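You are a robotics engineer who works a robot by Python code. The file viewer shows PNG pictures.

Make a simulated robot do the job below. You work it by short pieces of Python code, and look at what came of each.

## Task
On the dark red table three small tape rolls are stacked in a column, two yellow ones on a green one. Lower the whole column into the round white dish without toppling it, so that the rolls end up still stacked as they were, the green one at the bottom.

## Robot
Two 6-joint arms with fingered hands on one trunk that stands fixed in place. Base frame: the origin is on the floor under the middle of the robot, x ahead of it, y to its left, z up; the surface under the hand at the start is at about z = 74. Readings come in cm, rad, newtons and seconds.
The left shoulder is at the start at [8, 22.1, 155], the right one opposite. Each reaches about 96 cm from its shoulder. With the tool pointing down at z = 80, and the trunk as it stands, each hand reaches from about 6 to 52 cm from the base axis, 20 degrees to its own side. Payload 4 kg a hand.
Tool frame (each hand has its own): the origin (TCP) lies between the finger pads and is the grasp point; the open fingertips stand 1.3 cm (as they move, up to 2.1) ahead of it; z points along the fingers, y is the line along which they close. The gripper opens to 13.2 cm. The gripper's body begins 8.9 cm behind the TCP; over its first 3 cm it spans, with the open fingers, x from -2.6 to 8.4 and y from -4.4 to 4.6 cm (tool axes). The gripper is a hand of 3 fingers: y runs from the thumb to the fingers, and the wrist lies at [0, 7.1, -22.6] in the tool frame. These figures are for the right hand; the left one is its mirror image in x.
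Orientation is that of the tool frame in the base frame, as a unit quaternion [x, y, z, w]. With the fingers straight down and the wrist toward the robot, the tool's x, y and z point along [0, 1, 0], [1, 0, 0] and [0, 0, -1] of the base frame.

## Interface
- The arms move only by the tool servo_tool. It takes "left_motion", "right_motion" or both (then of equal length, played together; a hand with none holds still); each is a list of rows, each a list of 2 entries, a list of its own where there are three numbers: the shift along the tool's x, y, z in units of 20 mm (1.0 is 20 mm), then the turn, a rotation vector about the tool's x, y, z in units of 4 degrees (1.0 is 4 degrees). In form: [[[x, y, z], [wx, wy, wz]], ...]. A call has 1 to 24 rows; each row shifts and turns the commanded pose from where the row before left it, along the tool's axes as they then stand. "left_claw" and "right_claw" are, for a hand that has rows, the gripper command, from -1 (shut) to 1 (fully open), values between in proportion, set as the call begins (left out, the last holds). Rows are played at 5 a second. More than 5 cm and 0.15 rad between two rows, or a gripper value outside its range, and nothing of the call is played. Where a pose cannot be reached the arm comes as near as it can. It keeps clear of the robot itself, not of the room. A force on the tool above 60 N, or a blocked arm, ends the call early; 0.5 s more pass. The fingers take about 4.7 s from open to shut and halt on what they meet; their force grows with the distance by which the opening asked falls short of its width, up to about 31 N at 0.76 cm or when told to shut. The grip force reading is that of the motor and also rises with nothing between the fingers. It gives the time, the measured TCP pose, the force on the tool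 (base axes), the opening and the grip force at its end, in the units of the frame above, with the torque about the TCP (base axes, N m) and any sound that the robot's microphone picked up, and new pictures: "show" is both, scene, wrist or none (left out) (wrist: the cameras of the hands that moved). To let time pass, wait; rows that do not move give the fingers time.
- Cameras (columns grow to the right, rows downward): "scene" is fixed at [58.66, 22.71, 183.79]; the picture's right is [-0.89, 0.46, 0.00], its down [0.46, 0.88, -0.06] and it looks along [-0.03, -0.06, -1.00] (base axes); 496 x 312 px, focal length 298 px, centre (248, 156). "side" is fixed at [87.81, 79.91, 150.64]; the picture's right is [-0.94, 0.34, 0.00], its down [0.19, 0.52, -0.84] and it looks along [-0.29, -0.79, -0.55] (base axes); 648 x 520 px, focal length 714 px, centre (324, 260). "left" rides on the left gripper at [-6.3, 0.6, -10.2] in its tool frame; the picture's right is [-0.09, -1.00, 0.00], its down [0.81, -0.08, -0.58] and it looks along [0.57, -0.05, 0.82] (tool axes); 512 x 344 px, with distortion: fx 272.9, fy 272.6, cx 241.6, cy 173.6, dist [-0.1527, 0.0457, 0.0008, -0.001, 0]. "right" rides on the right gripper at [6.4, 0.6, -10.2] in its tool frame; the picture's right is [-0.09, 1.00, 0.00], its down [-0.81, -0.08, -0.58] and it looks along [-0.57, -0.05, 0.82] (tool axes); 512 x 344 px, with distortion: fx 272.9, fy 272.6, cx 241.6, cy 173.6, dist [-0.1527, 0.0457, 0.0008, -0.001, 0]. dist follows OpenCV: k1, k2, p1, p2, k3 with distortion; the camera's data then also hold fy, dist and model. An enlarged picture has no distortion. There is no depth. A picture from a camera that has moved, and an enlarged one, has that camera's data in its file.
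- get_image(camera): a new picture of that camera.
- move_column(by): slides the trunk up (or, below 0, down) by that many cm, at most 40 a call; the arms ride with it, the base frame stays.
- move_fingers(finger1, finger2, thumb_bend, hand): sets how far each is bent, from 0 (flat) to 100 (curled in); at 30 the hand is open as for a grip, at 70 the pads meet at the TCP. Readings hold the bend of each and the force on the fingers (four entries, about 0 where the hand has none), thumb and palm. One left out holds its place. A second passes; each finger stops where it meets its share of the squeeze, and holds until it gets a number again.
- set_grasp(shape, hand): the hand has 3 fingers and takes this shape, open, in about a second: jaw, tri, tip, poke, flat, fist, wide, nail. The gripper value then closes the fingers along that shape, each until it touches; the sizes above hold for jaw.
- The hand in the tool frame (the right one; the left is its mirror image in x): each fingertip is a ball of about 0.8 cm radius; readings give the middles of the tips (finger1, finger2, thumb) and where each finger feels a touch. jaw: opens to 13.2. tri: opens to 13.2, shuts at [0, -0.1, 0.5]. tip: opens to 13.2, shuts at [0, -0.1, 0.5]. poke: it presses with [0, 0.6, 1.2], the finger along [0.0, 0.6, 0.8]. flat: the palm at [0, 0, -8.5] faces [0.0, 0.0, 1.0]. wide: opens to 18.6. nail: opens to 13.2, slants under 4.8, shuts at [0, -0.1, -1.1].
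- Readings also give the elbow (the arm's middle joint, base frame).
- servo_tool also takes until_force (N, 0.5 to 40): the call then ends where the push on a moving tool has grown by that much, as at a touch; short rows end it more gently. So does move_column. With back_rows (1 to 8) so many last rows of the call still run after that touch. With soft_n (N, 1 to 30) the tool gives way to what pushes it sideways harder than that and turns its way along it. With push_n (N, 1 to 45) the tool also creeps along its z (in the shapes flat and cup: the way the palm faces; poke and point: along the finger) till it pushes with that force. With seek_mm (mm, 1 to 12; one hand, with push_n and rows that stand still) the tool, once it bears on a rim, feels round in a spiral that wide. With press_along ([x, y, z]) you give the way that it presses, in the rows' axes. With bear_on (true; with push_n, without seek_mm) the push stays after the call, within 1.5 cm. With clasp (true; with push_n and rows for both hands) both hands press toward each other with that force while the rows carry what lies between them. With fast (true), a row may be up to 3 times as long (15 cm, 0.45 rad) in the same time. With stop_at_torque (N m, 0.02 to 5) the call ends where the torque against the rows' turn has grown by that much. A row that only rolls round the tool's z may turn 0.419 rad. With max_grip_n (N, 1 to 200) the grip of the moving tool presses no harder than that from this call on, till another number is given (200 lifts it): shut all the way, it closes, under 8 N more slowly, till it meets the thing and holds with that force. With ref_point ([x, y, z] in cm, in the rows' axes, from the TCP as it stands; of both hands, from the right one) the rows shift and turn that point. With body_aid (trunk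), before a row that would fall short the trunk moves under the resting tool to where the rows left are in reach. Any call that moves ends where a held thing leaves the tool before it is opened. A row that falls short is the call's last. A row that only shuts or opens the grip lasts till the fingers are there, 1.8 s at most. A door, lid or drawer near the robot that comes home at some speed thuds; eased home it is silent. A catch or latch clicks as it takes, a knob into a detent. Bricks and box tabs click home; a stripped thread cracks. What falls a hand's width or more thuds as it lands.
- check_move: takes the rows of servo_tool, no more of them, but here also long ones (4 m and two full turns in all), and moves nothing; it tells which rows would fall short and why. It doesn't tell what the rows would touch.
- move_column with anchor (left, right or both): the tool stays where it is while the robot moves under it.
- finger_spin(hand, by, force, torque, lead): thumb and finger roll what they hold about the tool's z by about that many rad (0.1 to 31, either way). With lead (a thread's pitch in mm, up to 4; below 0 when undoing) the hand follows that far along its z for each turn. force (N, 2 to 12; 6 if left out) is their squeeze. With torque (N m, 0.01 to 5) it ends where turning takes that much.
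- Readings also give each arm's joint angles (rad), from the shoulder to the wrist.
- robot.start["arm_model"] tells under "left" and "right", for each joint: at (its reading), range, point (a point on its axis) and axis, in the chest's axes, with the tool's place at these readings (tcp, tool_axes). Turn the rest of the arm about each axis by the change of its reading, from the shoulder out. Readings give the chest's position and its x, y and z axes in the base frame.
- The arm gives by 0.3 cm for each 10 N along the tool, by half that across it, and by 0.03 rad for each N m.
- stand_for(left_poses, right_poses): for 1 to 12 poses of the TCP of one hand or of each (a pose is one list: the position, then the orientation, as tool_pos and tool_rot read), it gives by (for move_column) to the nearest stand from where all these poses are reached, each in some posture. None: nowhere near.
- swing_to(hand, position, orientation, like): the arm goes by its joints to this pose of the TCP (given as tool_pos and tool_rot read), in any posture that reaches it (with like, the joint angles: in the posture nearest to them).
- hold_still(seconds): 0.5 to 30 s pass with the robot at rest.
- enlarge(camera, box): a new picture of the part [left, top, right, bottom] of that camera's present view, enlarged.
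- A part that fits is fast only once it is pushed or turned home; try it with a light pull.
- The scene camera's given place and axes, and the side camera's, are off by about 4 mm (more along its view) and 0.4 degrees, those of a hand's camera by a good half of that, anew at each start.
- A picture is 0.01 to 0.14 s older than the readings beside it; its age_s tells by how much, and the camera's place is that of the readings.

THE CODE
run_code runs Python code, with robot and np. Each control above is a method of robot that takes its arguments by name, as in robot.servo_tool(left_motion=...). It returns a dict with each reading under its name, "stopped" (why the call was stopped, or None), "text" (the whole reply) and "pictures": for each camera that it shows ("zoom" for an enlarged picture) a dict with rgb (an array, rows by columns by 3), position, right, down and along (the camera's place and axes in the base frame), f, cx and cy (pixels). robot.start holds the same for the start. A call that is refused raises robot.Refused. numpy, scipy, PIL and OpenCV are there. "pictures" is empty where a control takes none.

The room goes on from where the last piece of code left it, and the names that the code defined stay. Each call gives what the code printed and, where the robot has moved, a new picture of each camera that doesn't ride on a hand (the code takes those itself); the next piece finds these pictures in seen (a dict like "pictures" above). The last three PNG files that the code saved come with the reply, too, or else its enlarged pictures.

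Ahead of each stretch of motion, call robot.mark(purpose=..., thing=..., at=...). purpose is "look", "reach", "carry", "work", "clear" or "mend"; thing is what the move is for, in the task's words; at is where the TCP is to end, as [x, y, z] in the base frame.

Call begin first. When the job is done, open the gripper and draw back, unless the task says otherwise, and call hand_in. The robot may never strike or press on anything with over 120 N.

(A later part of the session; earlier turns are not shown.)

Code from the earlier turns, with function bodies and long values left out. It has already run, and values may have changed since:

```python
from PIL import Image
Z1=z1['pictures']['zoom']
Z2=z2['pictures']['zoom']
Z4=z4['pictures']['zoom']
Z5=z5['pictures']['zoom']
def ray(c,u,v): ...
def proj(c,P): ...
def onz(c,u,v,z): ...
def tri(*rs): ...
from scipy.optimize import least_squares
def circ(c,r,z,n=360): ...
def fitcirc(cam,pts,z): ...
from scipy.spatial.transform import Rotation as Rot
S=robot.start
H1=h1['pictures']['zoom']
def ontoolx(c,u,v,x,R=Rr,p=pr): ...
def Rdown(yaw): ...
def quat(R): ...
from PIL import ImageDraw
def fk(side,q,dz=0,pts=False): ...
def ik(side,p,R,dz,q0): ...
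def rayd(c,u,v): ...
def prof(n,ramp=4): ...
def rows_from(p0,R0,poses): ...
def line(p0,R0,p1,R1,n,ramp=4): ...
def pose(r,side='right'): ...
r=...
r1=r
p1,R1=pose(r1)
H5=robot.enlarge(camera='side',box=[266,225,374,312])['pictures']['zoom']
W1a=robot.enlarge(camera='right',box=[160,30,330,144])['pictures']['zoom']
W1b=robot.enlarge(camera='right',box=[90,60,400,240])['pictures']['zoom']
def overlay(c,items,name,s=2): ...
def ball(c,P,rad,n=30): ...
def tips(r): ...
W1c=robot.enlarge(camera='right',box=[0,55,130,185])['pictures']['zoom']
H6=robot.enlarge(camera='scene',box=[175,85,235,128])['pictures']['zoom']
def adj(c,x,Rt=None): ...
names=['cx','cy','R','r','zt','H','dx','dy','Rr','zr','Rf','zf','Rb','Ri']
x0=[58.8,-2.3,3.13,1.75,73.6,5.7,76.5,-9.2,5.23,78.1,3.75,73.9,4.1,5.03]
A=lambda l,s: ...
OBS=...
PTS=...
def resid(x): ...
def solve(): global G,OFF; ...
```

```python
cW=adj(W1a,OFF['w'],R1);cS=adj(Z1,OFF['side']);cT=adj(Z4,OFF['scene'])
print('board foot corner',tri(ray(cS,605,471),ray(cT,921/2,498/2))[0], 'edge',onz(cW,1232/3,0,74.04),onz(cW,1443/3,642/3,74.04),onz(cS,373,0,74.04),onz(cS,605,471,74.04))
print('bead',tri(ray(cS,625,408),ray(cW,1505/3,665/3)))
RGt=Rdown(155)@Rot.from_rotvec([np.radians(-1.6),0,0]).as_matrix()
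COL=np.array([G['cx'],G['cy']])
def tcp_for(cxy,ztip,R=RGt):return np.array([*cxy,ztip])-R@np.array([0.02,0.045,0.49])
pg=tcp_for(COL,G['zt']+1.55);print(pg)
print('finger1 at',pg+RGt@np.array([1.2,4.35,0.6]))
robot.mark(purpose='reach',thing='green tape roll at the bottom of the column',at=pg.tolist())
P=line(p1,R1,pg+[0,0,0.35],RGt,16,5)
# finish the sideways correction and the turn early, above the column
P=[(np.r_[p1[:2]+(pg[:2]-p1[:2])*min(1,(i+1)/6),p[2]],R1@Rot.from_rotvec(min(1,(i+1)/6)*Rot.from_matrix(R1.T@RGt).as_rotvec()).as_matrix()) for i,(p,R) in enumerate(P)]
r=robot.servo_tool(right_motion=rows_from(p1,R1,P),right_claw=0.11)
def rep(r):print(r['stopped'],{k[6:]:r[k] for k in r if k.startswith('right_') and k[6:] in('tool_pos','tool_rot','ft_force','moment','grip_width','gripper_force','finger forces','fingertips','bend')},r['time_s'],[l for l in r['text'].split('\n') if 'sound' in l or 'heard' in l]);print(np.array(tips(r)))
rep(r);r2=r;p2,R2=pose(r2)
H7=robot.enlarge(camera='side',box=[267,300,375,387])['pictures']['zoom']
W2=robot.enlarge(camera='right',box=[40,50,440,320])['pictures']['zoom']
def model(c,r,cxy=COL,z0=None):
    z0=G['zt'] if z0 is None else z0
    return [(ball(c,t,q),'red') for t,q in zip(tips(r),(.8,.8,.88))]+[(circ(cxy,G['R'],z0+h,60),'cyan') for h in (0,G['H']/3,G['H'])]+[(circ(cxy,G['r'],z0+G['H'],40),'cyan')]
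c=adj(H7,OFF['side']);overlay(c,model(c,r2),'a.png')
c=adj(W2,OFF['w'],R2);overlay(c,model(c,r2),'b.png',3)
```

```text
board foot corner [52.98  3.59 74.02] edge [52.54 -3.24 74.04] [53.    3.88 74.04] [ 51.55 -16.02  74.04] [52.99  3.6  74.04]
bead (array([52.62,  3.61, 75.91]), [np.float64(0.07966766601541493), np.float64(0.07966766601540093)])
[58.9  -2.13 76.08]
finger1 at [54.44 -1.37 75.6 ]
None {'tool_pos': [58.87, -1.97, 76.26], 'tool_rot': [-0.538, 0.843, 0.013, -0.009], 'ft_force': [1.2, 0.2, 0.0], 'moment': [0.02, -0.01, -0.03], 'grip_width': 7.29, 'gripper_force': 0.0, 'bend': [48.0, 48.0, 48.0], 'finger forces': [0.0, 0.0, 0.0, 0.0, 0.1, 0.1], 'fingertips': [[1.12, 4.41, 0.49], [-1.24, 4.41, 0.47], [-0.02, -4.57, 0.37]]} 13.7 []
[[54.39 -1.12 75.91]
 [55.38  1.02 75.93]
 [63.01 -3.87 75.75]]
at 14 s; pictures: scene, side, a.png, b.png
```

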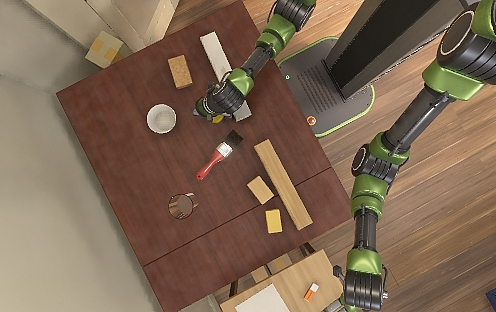

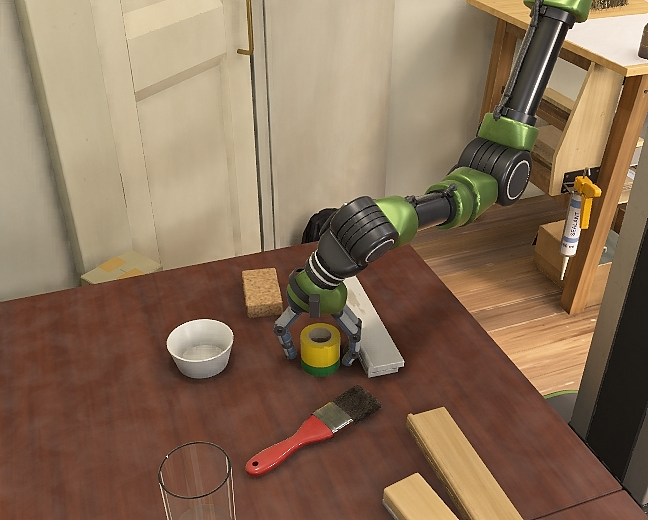

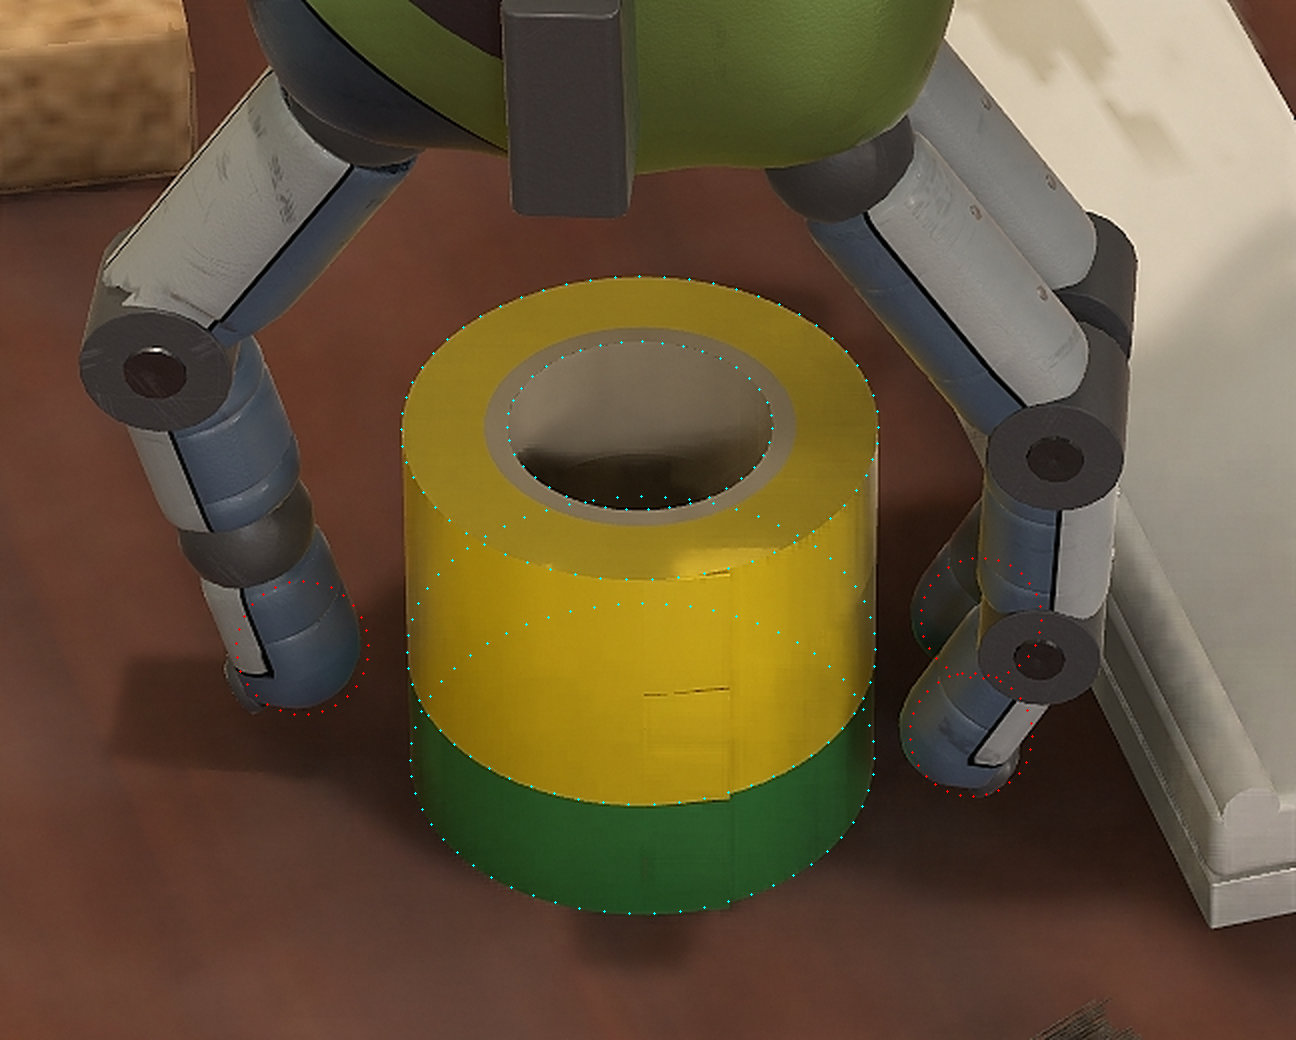

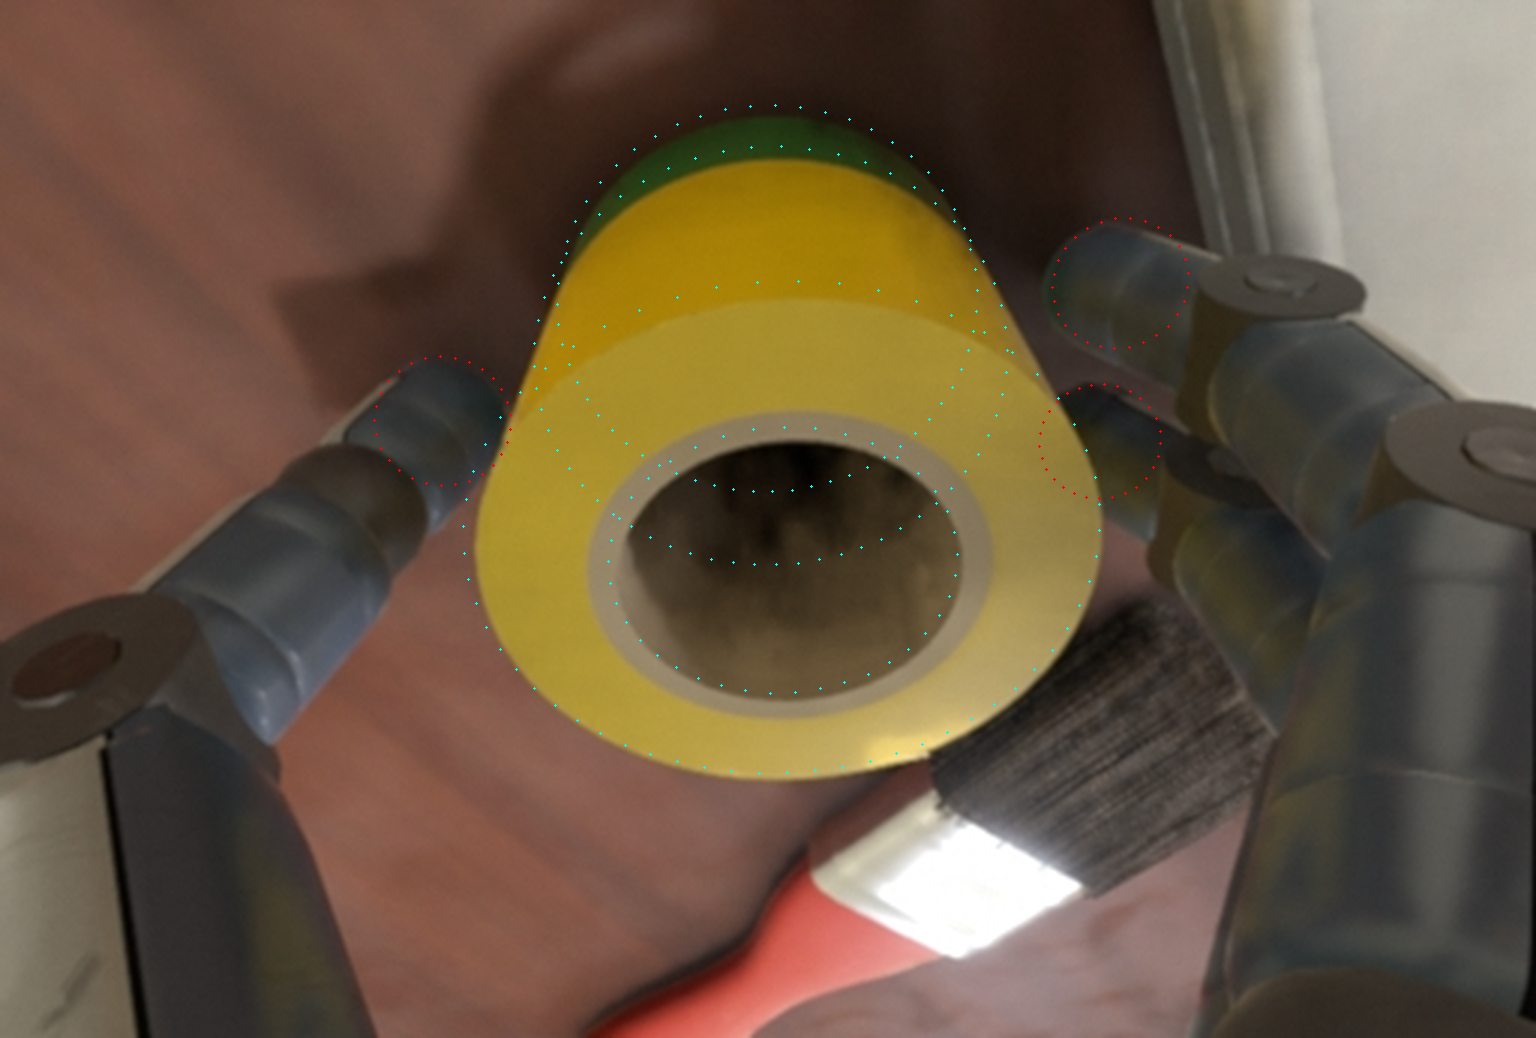

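```python
def fit_hand(W,Hs,r,circles,wtips,stips):
    p,R=pose(r);cw=adj(W,OFF['w'],R);cs=adj(Hs,OFF['side']);T=tips(r)
    def f(x):
        c=dict(cw);c['position']=cw['position']+x[:3];out=list(x[:3]/.15)+list(x[3:]/.06)
        for (a,b,rad,z),pts in circles:
            for u,v in pts:out.append((np.linalg.norm(onz(c,u,v,z)[:2]-[a,b])-rad)/.03)
        for i,uv in wtips:
            P=T[i]+x[:3]+x[3+3*i:6+3*i];out+=list((proj(c,P)-uv)*((P-c['position'])@c['along'])/c['f']/.06)
        for i,uv in stips:
            P=T[i]+x[:3]+x[3+3*i:6+3*i];out+=list((proj(cs,P)-uv)*((P-cs['position'])@cs['along'])/cs['f']/.05)
        return np.array(out)
    s=least_squares(f,np.zeros(12));print('rms',np.sqrt((s.fun**2).mean()))
    return s.x[:3],np.array(T)+s.x[:3]+s.x[3:].reshape(3,3)
zt=G['zt'];H=G['H']
d2,T2=fit_hand(W2,H7,r2,[((*COL,G['R'],zt+H),A([(475,545),(1102,530),(797,297),(780,780)],3)),((*COL,G['r'],zt+H),A([(617,570),(964,560),(795,441),(787,701)],3)),((*COL,G['R'],zt),A([(775,115)],3)),((*COL,G['R'],zt+H/3),A([(780,158)],3))],
  [(0,A((1112,287),3)),(2,A((440,423),3))],[(2,A((295,643),2)),(1,A((961,731),2)),(0,A((971,617),2))])
print(d2);print(T2)
print((T2-[*COL,zt])@Rdown(155))
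```

```text
rms 0.45873137138240627
[ 0.   -0.15 -0.01]
[[54.45 -1.26 75.87]
 [55.43  0.87 75.9 ]
 [63.05 -4.02 75.73]]
[[ 1.07  4.34 -1.84]
 [-1.27  4.36 -1.86]
 [-0.06 -4.62 -1.7 ]]
at 14 s; pictures: none, as the robot has not moved
```

```python
tgt=p2+R2@np.array([0.07,0,0])+[0,0,-0.28]
Z0=[[0,0,0],[0,0,0]]
r=robot.servo_tool(right_motion=rows_from(p2,R2,[(tgt,R2)])+[Z0]*6,right_claw=-1,max_grip_n=7)
rep(r);print(r['text']);r3=r;p3,R3=pose(r3)
H8=robot.enlarge(camera='side',box=[267,300,375,387])['pictures']['zoom']
W3=robot.enlarge(camera='right',box=[40,50,440,320])['pictures']['zoom']
c=adj(H8,OFF['side']);overlay(c,model(c,r3),'a.png')
c=adj(W3,OFF['w'],R3);overlay(c,model(c,r3),'b.png',3)
```

```text
None {'tool_pos': [58.94, -2.05, 75.97], 'tool_rot': [-0.538, 0.843, 0.013, -0.009], 'ft_force': [0.7, -0.1, 0.2], 'moment': [0.03, -0.01, 0.04], 'grip_width': 5.49, 'gripper_force': 7.4, 'bend': [53.0, 54.0, 53.0], 'finger forces': [3.4, 3.1, 0.0, 0.1, 6.4, 0.0], 'fingertips': [[1.22, 3.59, 0.49], [-1.24, 3.45, 0.56], [-0.03, -3.63, 0.32]]} 15.2 []
[[55.16 -1.64 75.6 ]
 [56.32  0.53 75.52]
 [62.23 -3.55 75.54]]
time_s: 15.2
left_tool_pos: [54.17, 68.12, 98.36]
left_tool_rot: [0.666, 0.639, 0.383, 0.02]
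left_ft_force: [-0.3, -0.4, -0.6]
left_mean force: [-0.18, -0.08, 0.01]
left_moment: [-0.03, 0.03, 0.0]
left_grip_width: 13.19
left_gripper_force: 0.1
left_shape: jaw
left_bend: [30.0, 30.0, 30.0]
left_finger forces: [0.0, 0.0, 0.0, 0.0, 0.0, 0.1]
left_fingertips: [[-1.14, 7.34, 0.53], [1.18, 7.38, 0.49], [0.02, -7.54, 0.42]]
left_joint angles: [0.71, 0.555, 0.0, 1.672, -0.49, -1.944, -0.813]
left_elbow: [25.4, 37.11, 100.42]
right_tool_pos: [58.94, -2.05, 75.97]
right_tool_rot: [-0.538, 0.843, 0.013, -0.009]
right_ft_force: [0.7, -0.1, 0.2]
right_mean force: [-0.3, 0.21, 0.08]
right_moment: [0.03, -0.01, 0.04]
right_grip_width: 5.49
right_gripper_force: 7.4
right_shape: jaw
right_bend: [53.0, 54.0, 53.0]
right_finger forces: [3.4, 3.1, 0.0, 0.1, 6.4, 0.0]
right_fingertips: [[1.22, 3.59, 0.49], [-1.24, 3.45, 0.56], [-0.03, -3.63, 0.32]]
right_touch: [[1.0, 2.98, 0.42], [-0.93, 2.93, 0.52], [0.11, -2.9, 0.43]]
right_joint angles: [-0.466, 0.337, 0.0, 1.429, -0.522, -1.34, -2.231]
right_elbow: [22.3, -14.87, 95.92]
right joints allow a turn about the tool's z of: [1.222, -0.698]
trunk travel left (down, up): [-55.3, 28.7]
chest position: [0.37, 0.19, 130.27]
chest axes: [[1.0, 0.0, -0.0027], [0.0, 1.0, -0.0015], [0.0027, 0.0015, 1.0]]
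at 15 s; pictures: scene, side, a.png, b.png
```

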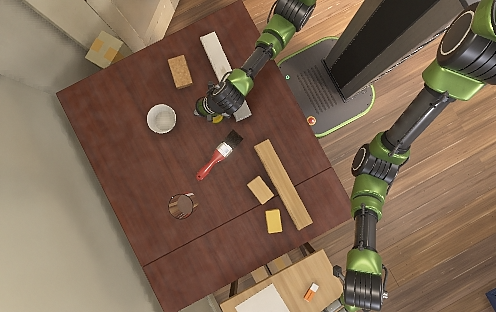

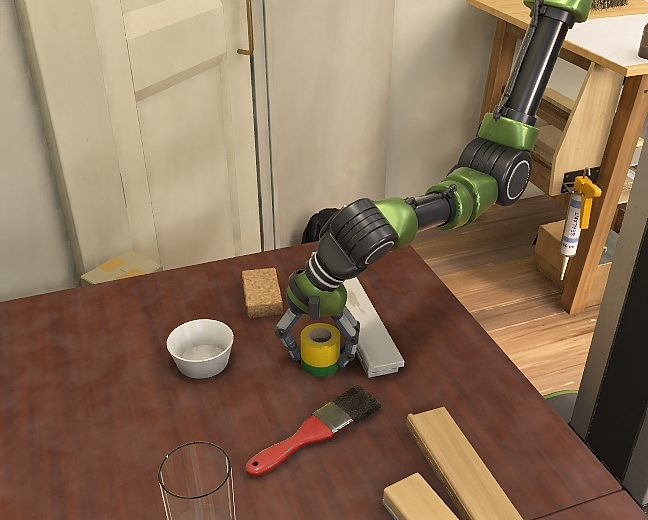

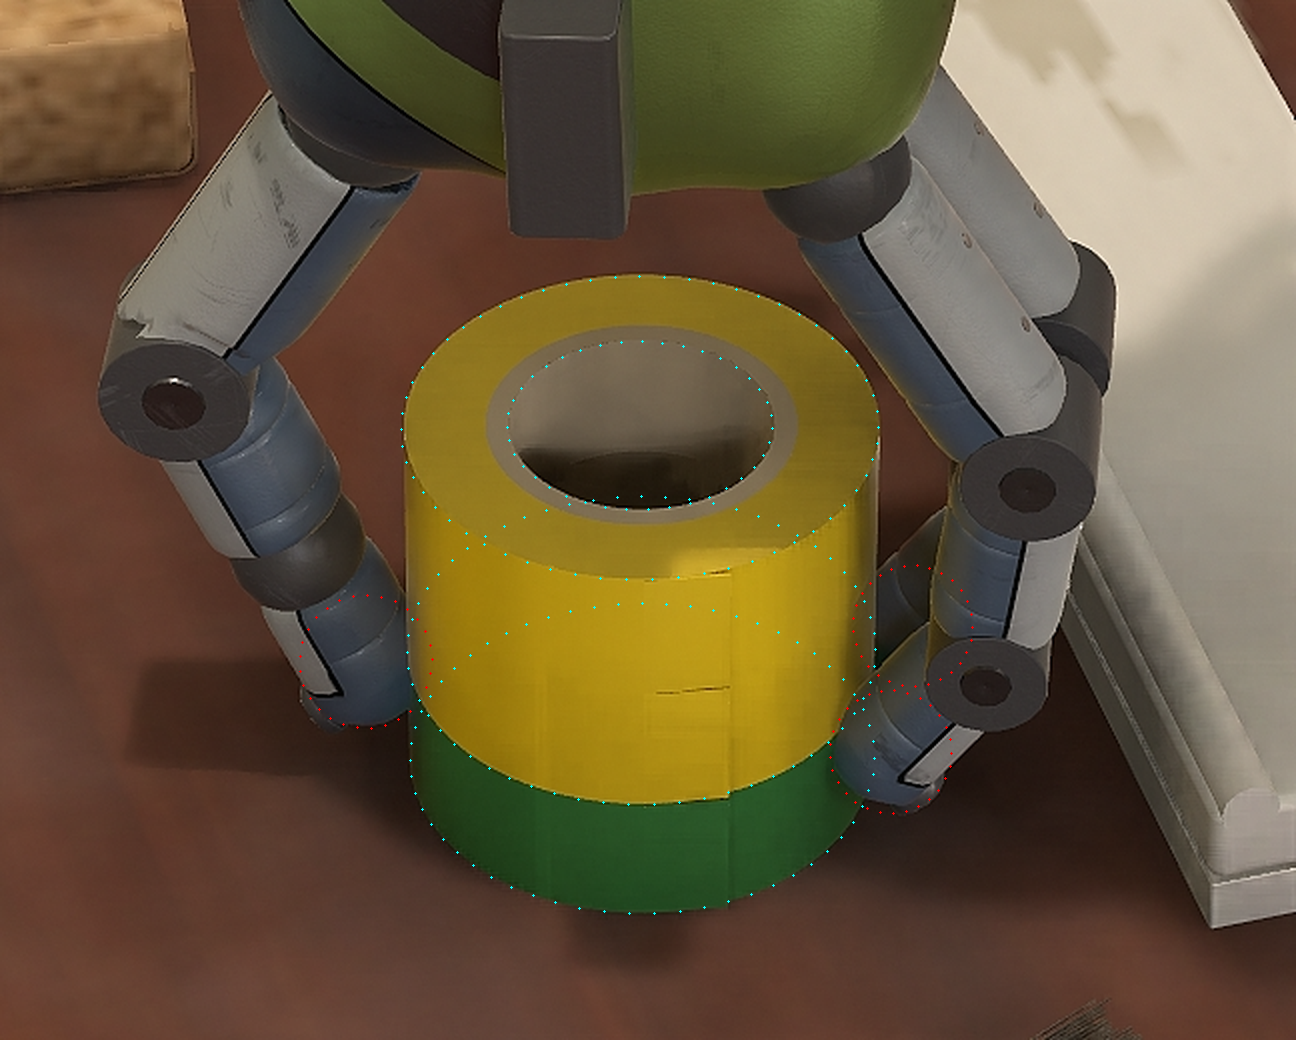

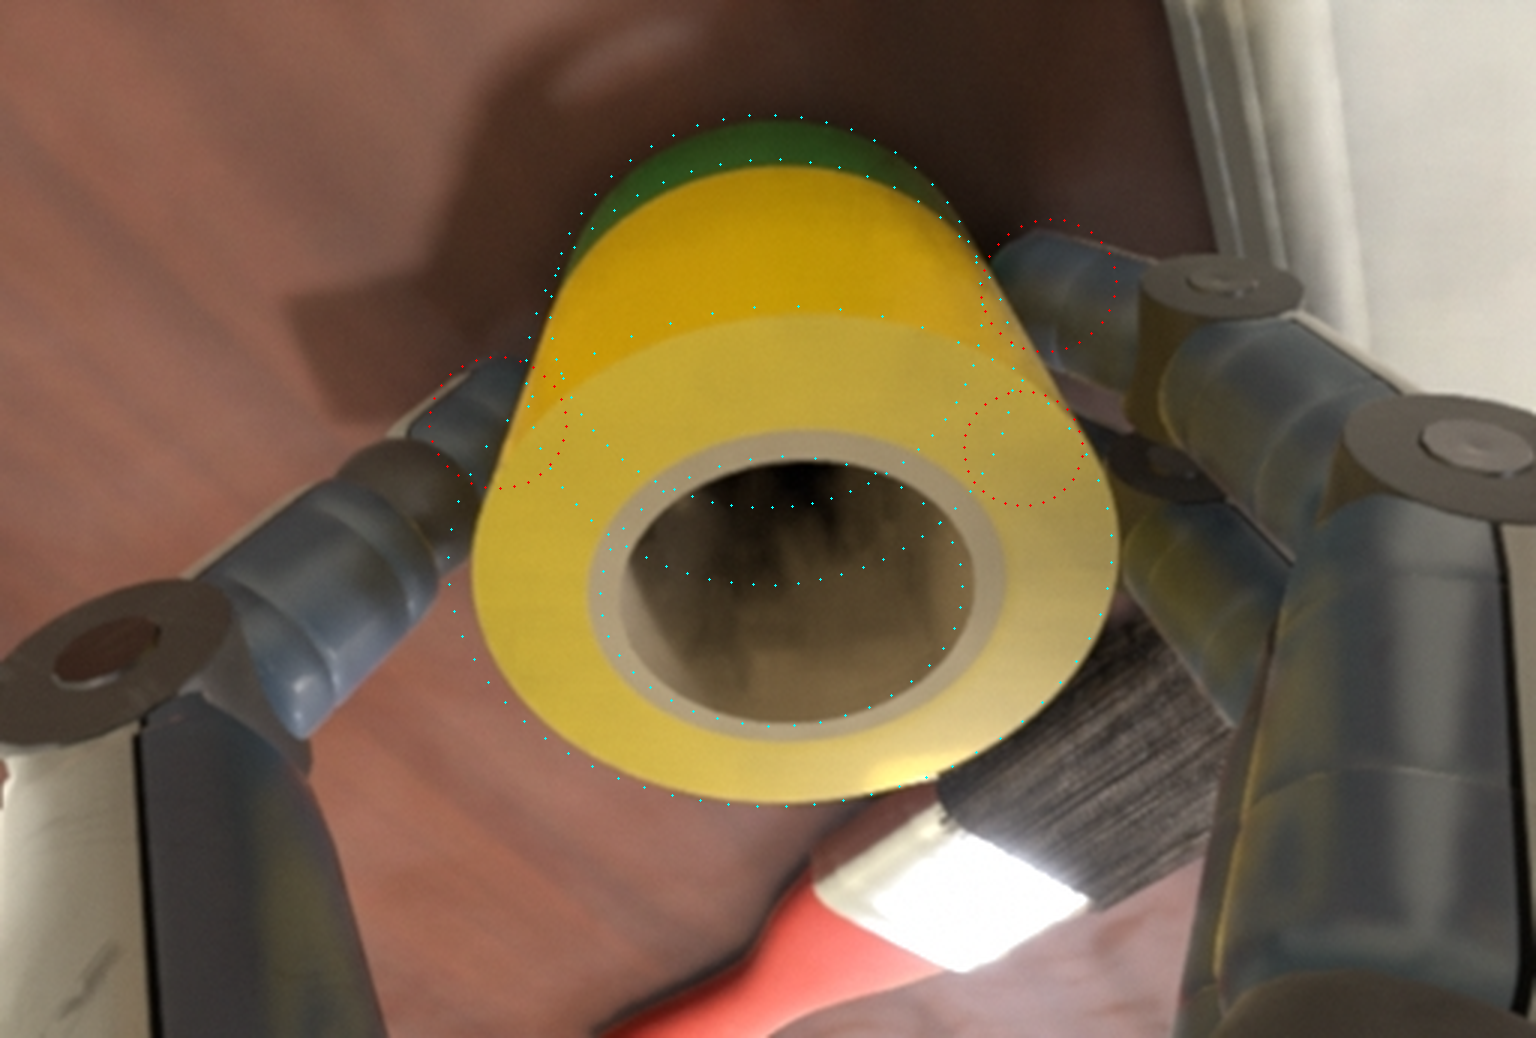

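```python
DISH=np.array([G['dx'],G['dy']])
robot.mark(purpose='carry',thing='column of tape rolls',at=[76.5,-9.1,78.9])
r=robot.servo_tool(right_motion=rows_from(p3,R3,line(p3,R3,p3+[0,0,1.5],R3,4,2)))
rep(r);print(r['right_touch']);r4=r;p4,R4=pose(r4)
H9=robot.enlarge(camera='side',box=[267,300,375,387])['pictures']['zoom']
W4=robot.enlarge(camera='right',box=[40,50,440,320])['pictures']['zoom']
c=adj(H9,OFF['side']);overlay(c,model(c,r4,COL,zt+1.5),'a.png')
c=adj(W4,OFF['w'],R4);overlay(c,model(c,r4,COL,zt+1.5),'b.png',3)
```

```text
None {'tool_pos': [58.96, -2.24, 77.4], 'tool_rot': [-0.538, 0.843, 0.013, -0.007], 'ft_force': [0.7, -0.3, -0.7], 'moment': [0.0, 0.0, 0.02], 'grip_width': 5.49, 'gripper_force': 7.0, 'bend': [53.0, 54.0, 53.0], 'finger forces': [3.1, 3.2, 0.0, 0.1, 6.4, 0.0], 'fingertips': [[1.22, 3.59, 0.49], [-1.24, 3.45, 0.56], [-0.03, -3.63, 0.32]]} 16.4 []
[[55.18 -1.83 77.01]
 [56.34  0.34 76.94]
 [62.26 -3.74 76.97]]
[[1.0, 3.01, 0.42], [-0.89, 2.9, 0.52], [0.11, -2.91, 0.45]]
at 16 s; pictures: scene, side, a.png, b.png
```

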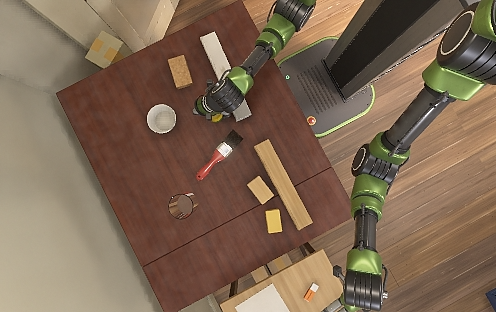

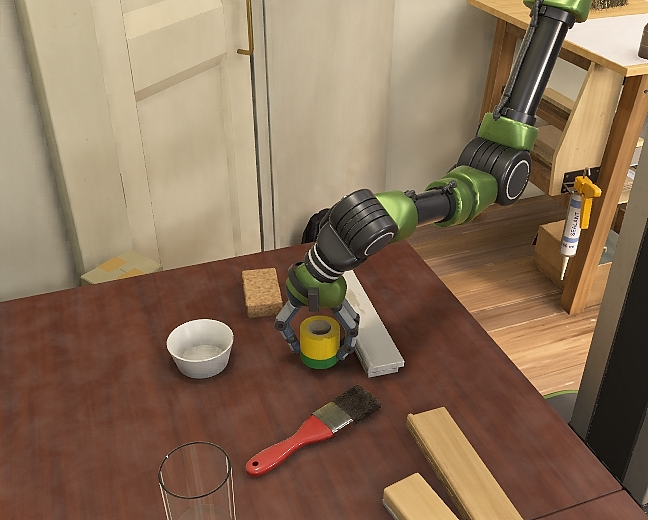

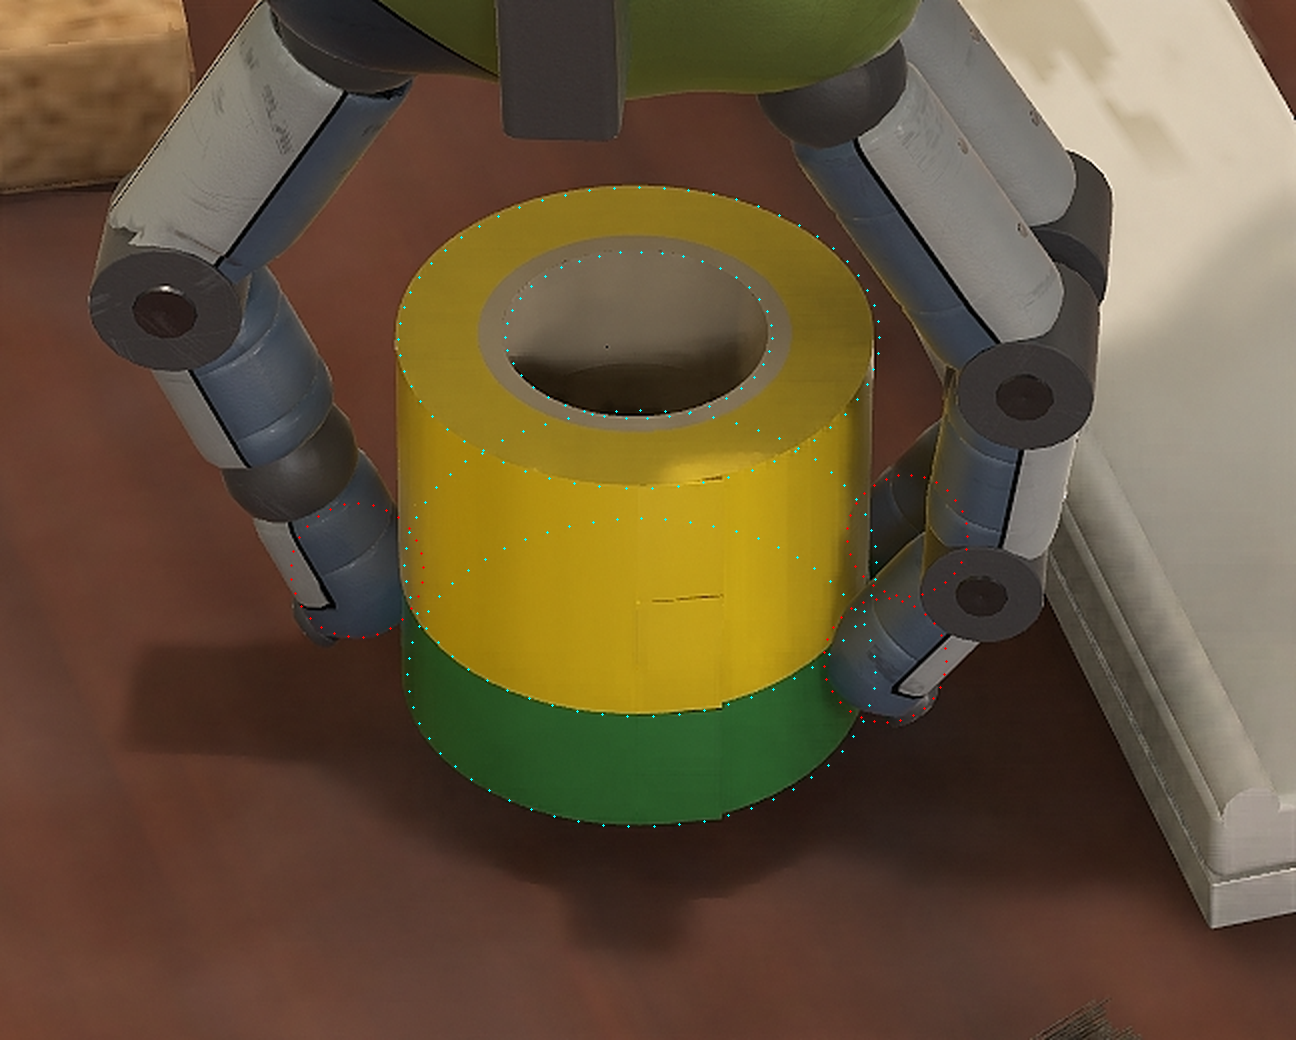

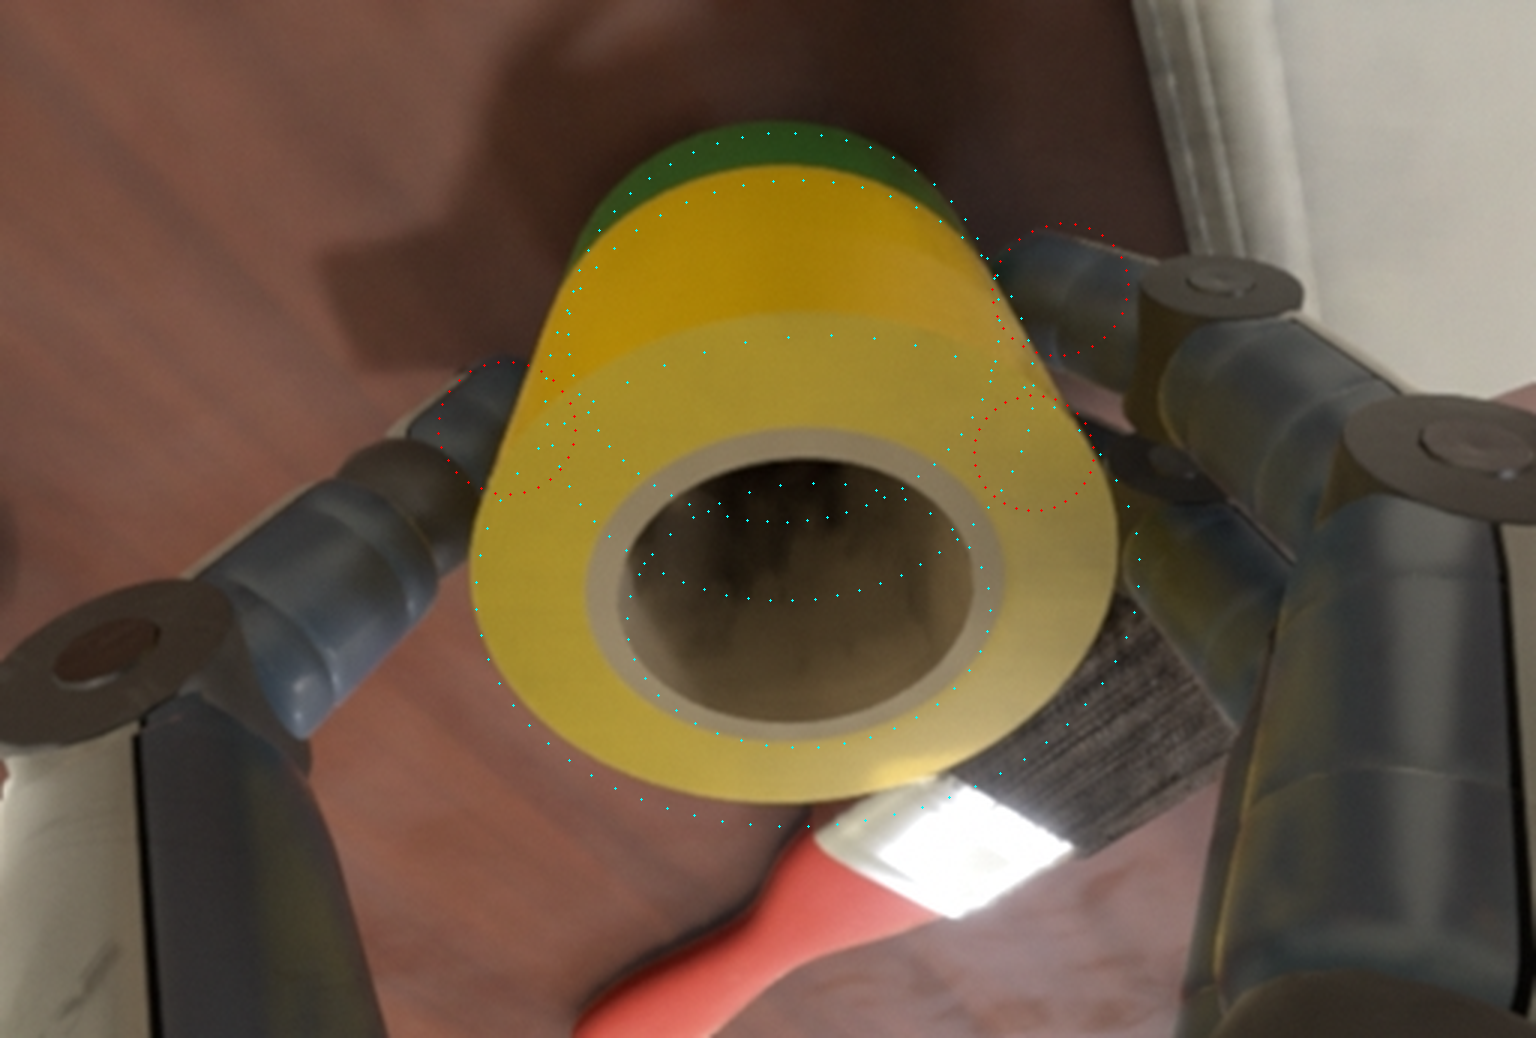

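```python
offxy=np.array([0.08,-0.02])
pe=np.r_[DISH+offxy,81.0]
def bez(pts,n,ramp):
    t=np.linspace(0,1,400)[:,None];a,b,c,d=map(np.array,pts)
    C=(1-t)**3*a+3*(1-t)**2*t*b+3*(1-t)*t*t*c+t**3*d
    s=np.r_[0,np.cumsum(np.linalg.norm(np.diff(C,axis=0),axis=1))];s/=s[-1]
    return [np.array([np.interp(k,s,C[:,j]) for j in range(3)]) for k in prof(n,ramp)]
path=bez([p4,p4+[0.5,-0.2,7.5],pe+[-1,0.4,3.2],pe],22,5)
print(np.array(path))
rows=rows_from(p4,R4,[(p,R4) for p in path])
c=robot.check_move(right_motion=rows+[[[0,0,1.8],[0,0,0]]]);print(c['text'])
if 'short' not in c['text']:
    r=robot.servo_tool(right_motion=rows)
    rep(r);print(r['right_touch'],r['right_joint angles']);r5=r;p5,R5=pose(r5)
    H10=robot.enlarge(camera='side',box=[135,280,260,385])['pictures']['zoom']
    W5=robot.enlarge(camera='right',box=[40,30,440,300])['pictures']['zoom']
    def dishm(d=DISH):return [(circ(d,G['Rr'],G['zr'],80),'blue'),(circ(d,G['Rf'],G['zf'],60),'blue')]
    c=adj(H10,OFF['side']);overlay(c,model(c,r5,DISH,79.07)+dishm(),'a.png')
    c=adj(W5,OFF['w'],R5);overlay(c,model(c,r5,DISH,79.07)+dishm(),'b.png',3)
```

```text
[[58.97 -2.25 77.58]
 [59.04 -2.27 78.  ]
 [59.21 -2.34 78.66]
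 [59.6  -2.49 79.5 ]
 [60.3  -2.76 80.43]
 [61.22 -3.12 81.22]
 [62.25 -3.53 81.84]
 [63.35 -3.95 82.32]
 [64.48 -4.4  82.68]
 [65.64 -4.85 82.95]
 [66.81 -5.3  83.14]
 [67.99 -5.76 83.25]
 [69.17 -6.22 83.29]
 [70.35 -6.69 83.26]
 [71.53 -7.15 83.17]
 [72.7  -7.6  82.99]
 [73.86 -8.05 82.72]
 [74.91 -8.47 82.35]
 [75.7  -8.77 81.93]
 [76.2  -8.97 81.51]
 [76.43 -9.06 81.16]
 [76.5  -9.09 81.  ]]
every row is in reach
right fingertips at the last pose, as now bent (base frame): [[72.5, -8.6, 77.1], [73.6, -6.4, 77.1], [79.6, -10.5, 77.0]]
None {'tool_pos': [76.41, -9.16, 81.09], 'tool_rot': [-0.535, 0.845, 0.009, -0.008], 'ft_force': [-0.6, -0.9, -0.4], 'moment': [0.0, 0.0, -0.01], 'grip_width': 5.49, 'gripper_force': 7.3, 'bend': [53.0, 54.0, 53.0], 'finger forces': [3.3, 3.2, 0.0, 0.1, 6.4, 0.1], 'fingertips': [[1.22, 3.59, 0.49], [-1.24, 3.45, 0.56], [-0.03, -3.63, 0.32]]} 21.0 []
[[ 72.63  -8.72  80.69]
 [ 73.81  -6.56  80.61]
 [ 79.7  -10.68  80.68]]
[[0.94, 3.01, 0.55], [-0.81, 2.98, 0.55], [0.13, -2.93, 0.39]] [-0.248, 0.813, 0.0, 0.78, -0.466, -1.087, -2.34]
at 21 s; pictures: scene, side, a.png, b.png
```

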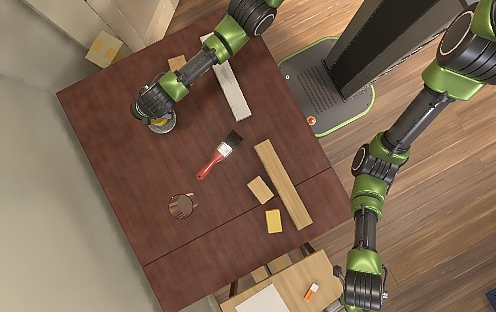

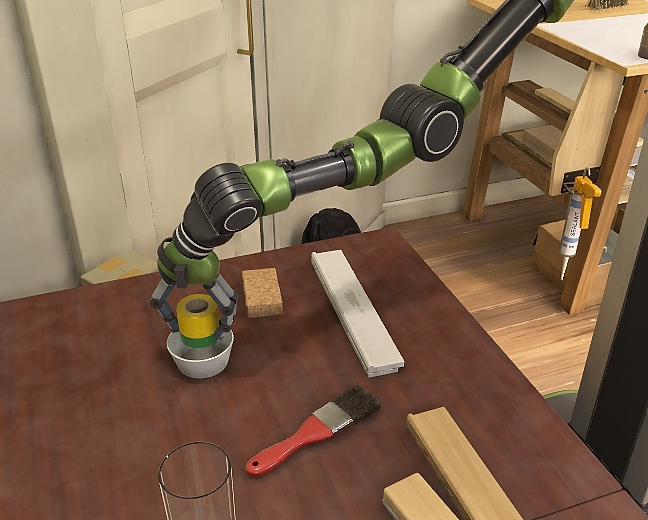

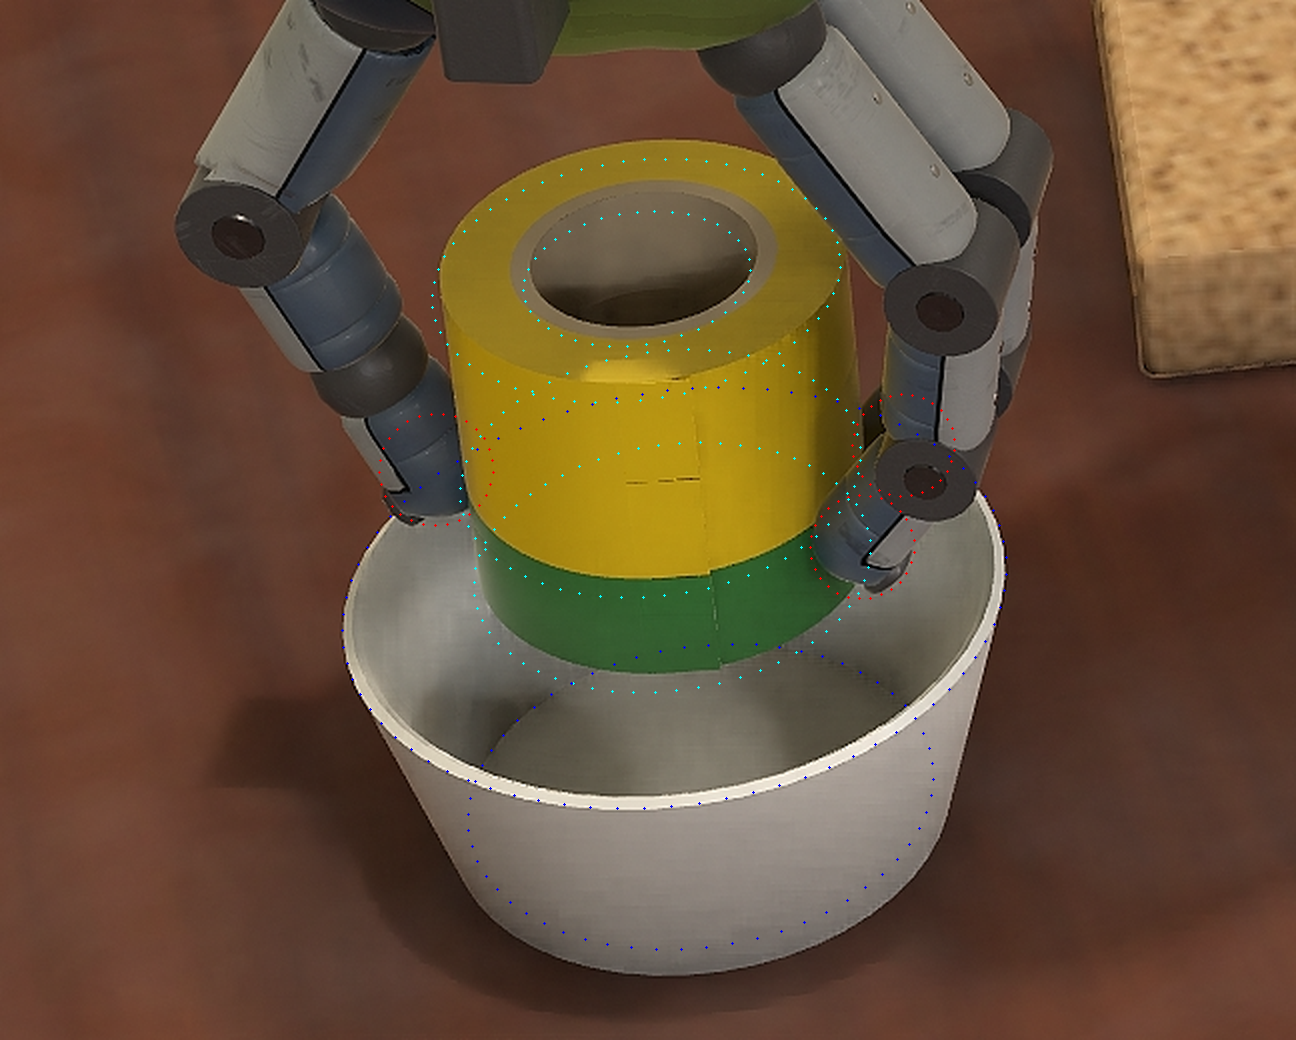

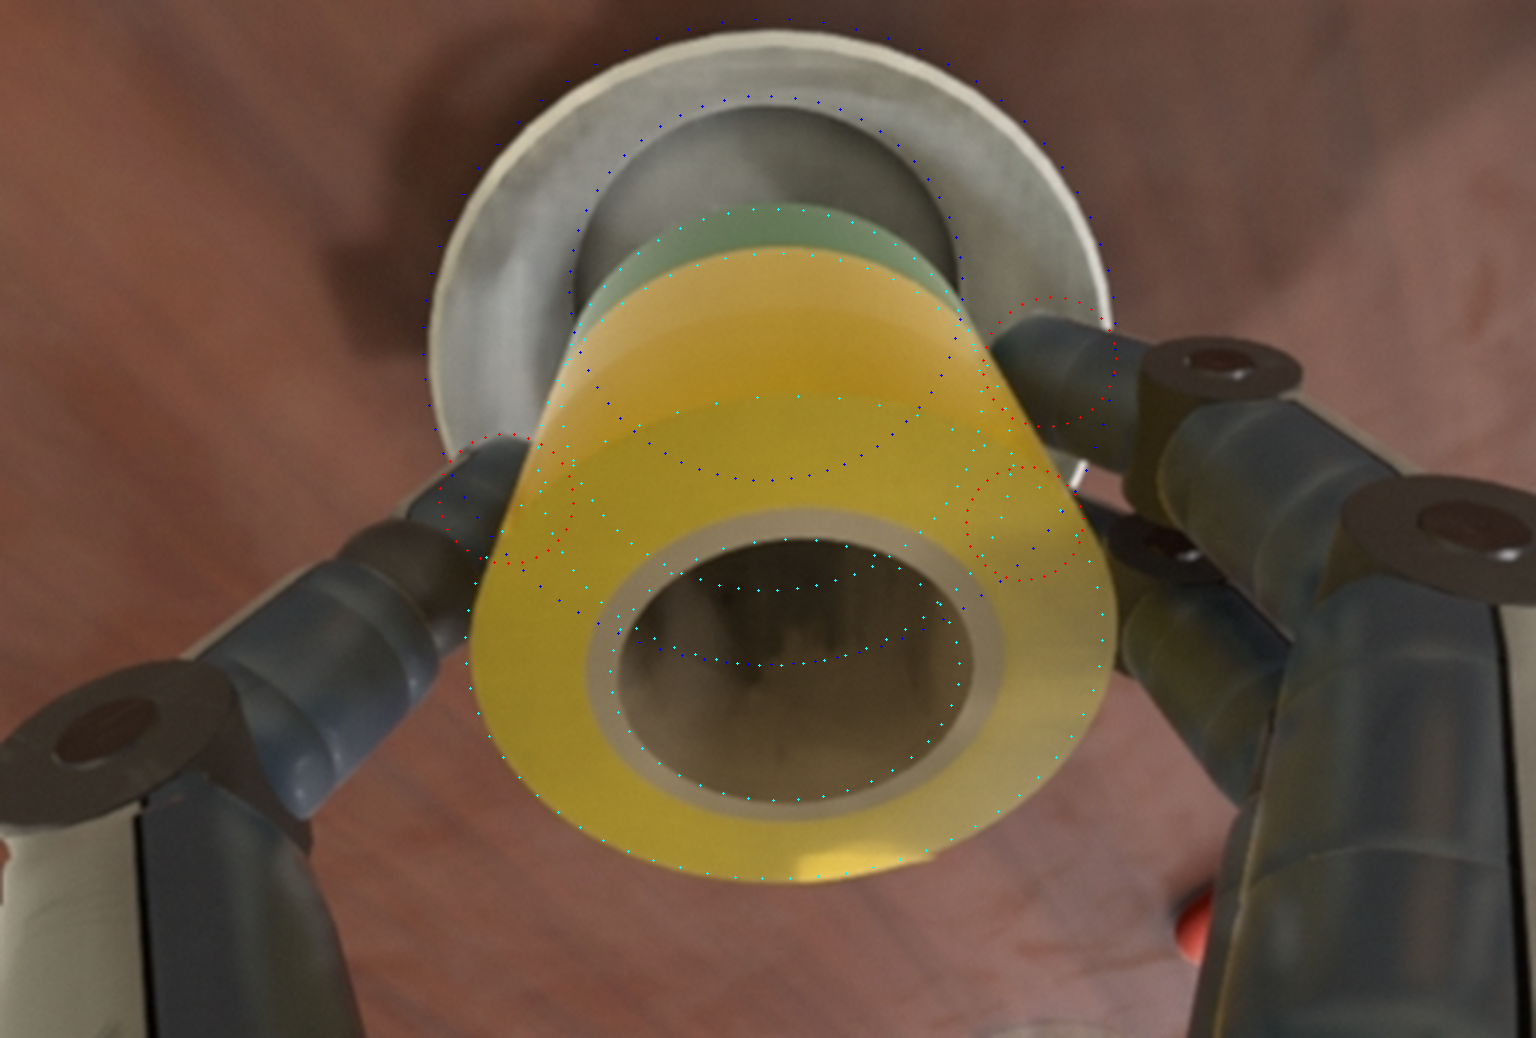

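```python
def fit_col(W,Hs,r,wd,wc,scol,z0):
    p,R=pose(r);cw=adj(W,OFF['w'],R);cs=adj(Hs,OFF['side'])
    def f(x):
        c=adj(cw,np.r_[x[3:6],x[6:9]]);out=list(x[3:6]/.2)+list(x[6:9]/.003)
        for (rad,z),pts in wd:
            for u,v in pts:out.append((np.linalg.norm(onz(c,u,v,z)[:2]-DISH)-rad)/.03)
        for cam,l in ((c,wc),(cs,scol)):
            for (rad,h),pts in l:
                for u,v in pts:out.append((np.linalg.norm(onz(cam,u,v,x[2]+h)[:2]-x[:2])-rad)/.03)
        return np.array(out)
    s=least_squares(f,np.r_[DISH,z0,np.zeros(6)],x_scale='jac');print('rms',np.sqrt((s.fun**2).mean()),'cam',s.x[3:6])
    return s.x[:3]
wc=[((G['R'],H),A([(470,650),(1118,625),(800,394),(785,884)],3)),((G['r'],H),A([(618,672),(974,660),(800,538),(790,803)],3)),((G['R'],0),A([(778,202)],3)),((G['R'],H/3),A([(782,246)],3))]
c5=fit_col(W5,H10,r5,[((G['Rr'],G['zr']),A([(428,355),(775,29),(1112,330)],3)),((G['Rf'],G['zf']),A([(770,105),(575,290),(959,280)],3))],wc,
  [((G['R'],H),A([(440,280),(668,139),(618,383)],2)),((G['r'],H),A([(530,270),(758,247),(655,192),(630,327)],2)),((G['R'],0),A([(645,673)],2)),((G['R'],H/3),A([(637,578)],2))],79.2)
print('column base',c5,'offset from dish',c5[:2]-DISH)
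zb=G['zr']-0.35-1.5
pd=p5+np.r_[DISH-c5[:2],zb-c5[2]]
print(pd)
if np.linalg.norm(c5[:2]-DISH)<0.5:
    robot.mark(purpose='carry',thing='column of tape rolls',at=pd.tolist())
    P=line(p5,R5,pd,R5,9,3)
    P=[(np.r_[p5[:2]+(pd[:2]-p5[:2])*min(1,(i+1)/4),p[2]],R) for i,(p,R) in enumerate(P)]
    r=robot.servo_tool(right_motion=rows_from(p5,R5,P),until_force=4)
    rep(r);print(r['right_touch']);r6=r;p6,R6=pose(r6)
    H11=robot.enlarge(camera='side',box=[140,292,260,385])['pictures']['zoom']
    W6=robot.enlarge(camera='right',box=[40,30,440,300])['pictures']['zoom']
    c=adj(H11,OFF['side']);overlay(c,model(c,r6,DISH,zb)+dishm(),'a.png')
    c=adj(W6,OFF['w'],R6);overlay(c,model(c,r6,DISH,zb)+dishm(),'b.png',3)
    T6=robot.enlarge(camera='scene',box=[125,95,190,138])['pictures']['zoom'];overlay(T6,[],'c.png',3)
```

```text
rms 0.6125201889613993 cam [-0.04 -0.11  0.11]
column base [76.25 -9.22 79.3 ] offset from dish [-0.17 -0.15]
[76.58 -9.01 78.5 ]
None {'tool_pos': [76.68, -9.05, 78.56], 'tool_rot': [-0.535, 0.845, 0.009, -0.007], 'ft_force': [-0.5, 0.6, 2.3], 'moment': [0.03, -0.03, -0.02], 'grip_width': 5.46, 'gripper_force': 7.0, 'bend': [53.0, 54.0, 53.0], 'finger forces': [3.6, 6.3, 0.0, 0.0, 10.1, 0.1], 'fingertips': [[1.22, 3.59, 0.49], [-1.24, 3.45, 0.56], [0.04, -3.49, 0.45]]} 23.1 []
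[[ 72.9   -8.61  78.15]
 [ 74.08  -6.45  78.08]
 [ 79.81 -10.58  78.03]]
[[1.16, 3.04, 0.41], [-1.13, 3.44, 0.48], [0.06, -3.29, 0.28]]
at 23 s; pictures: scene, side, a.png, b.png, c.png
```

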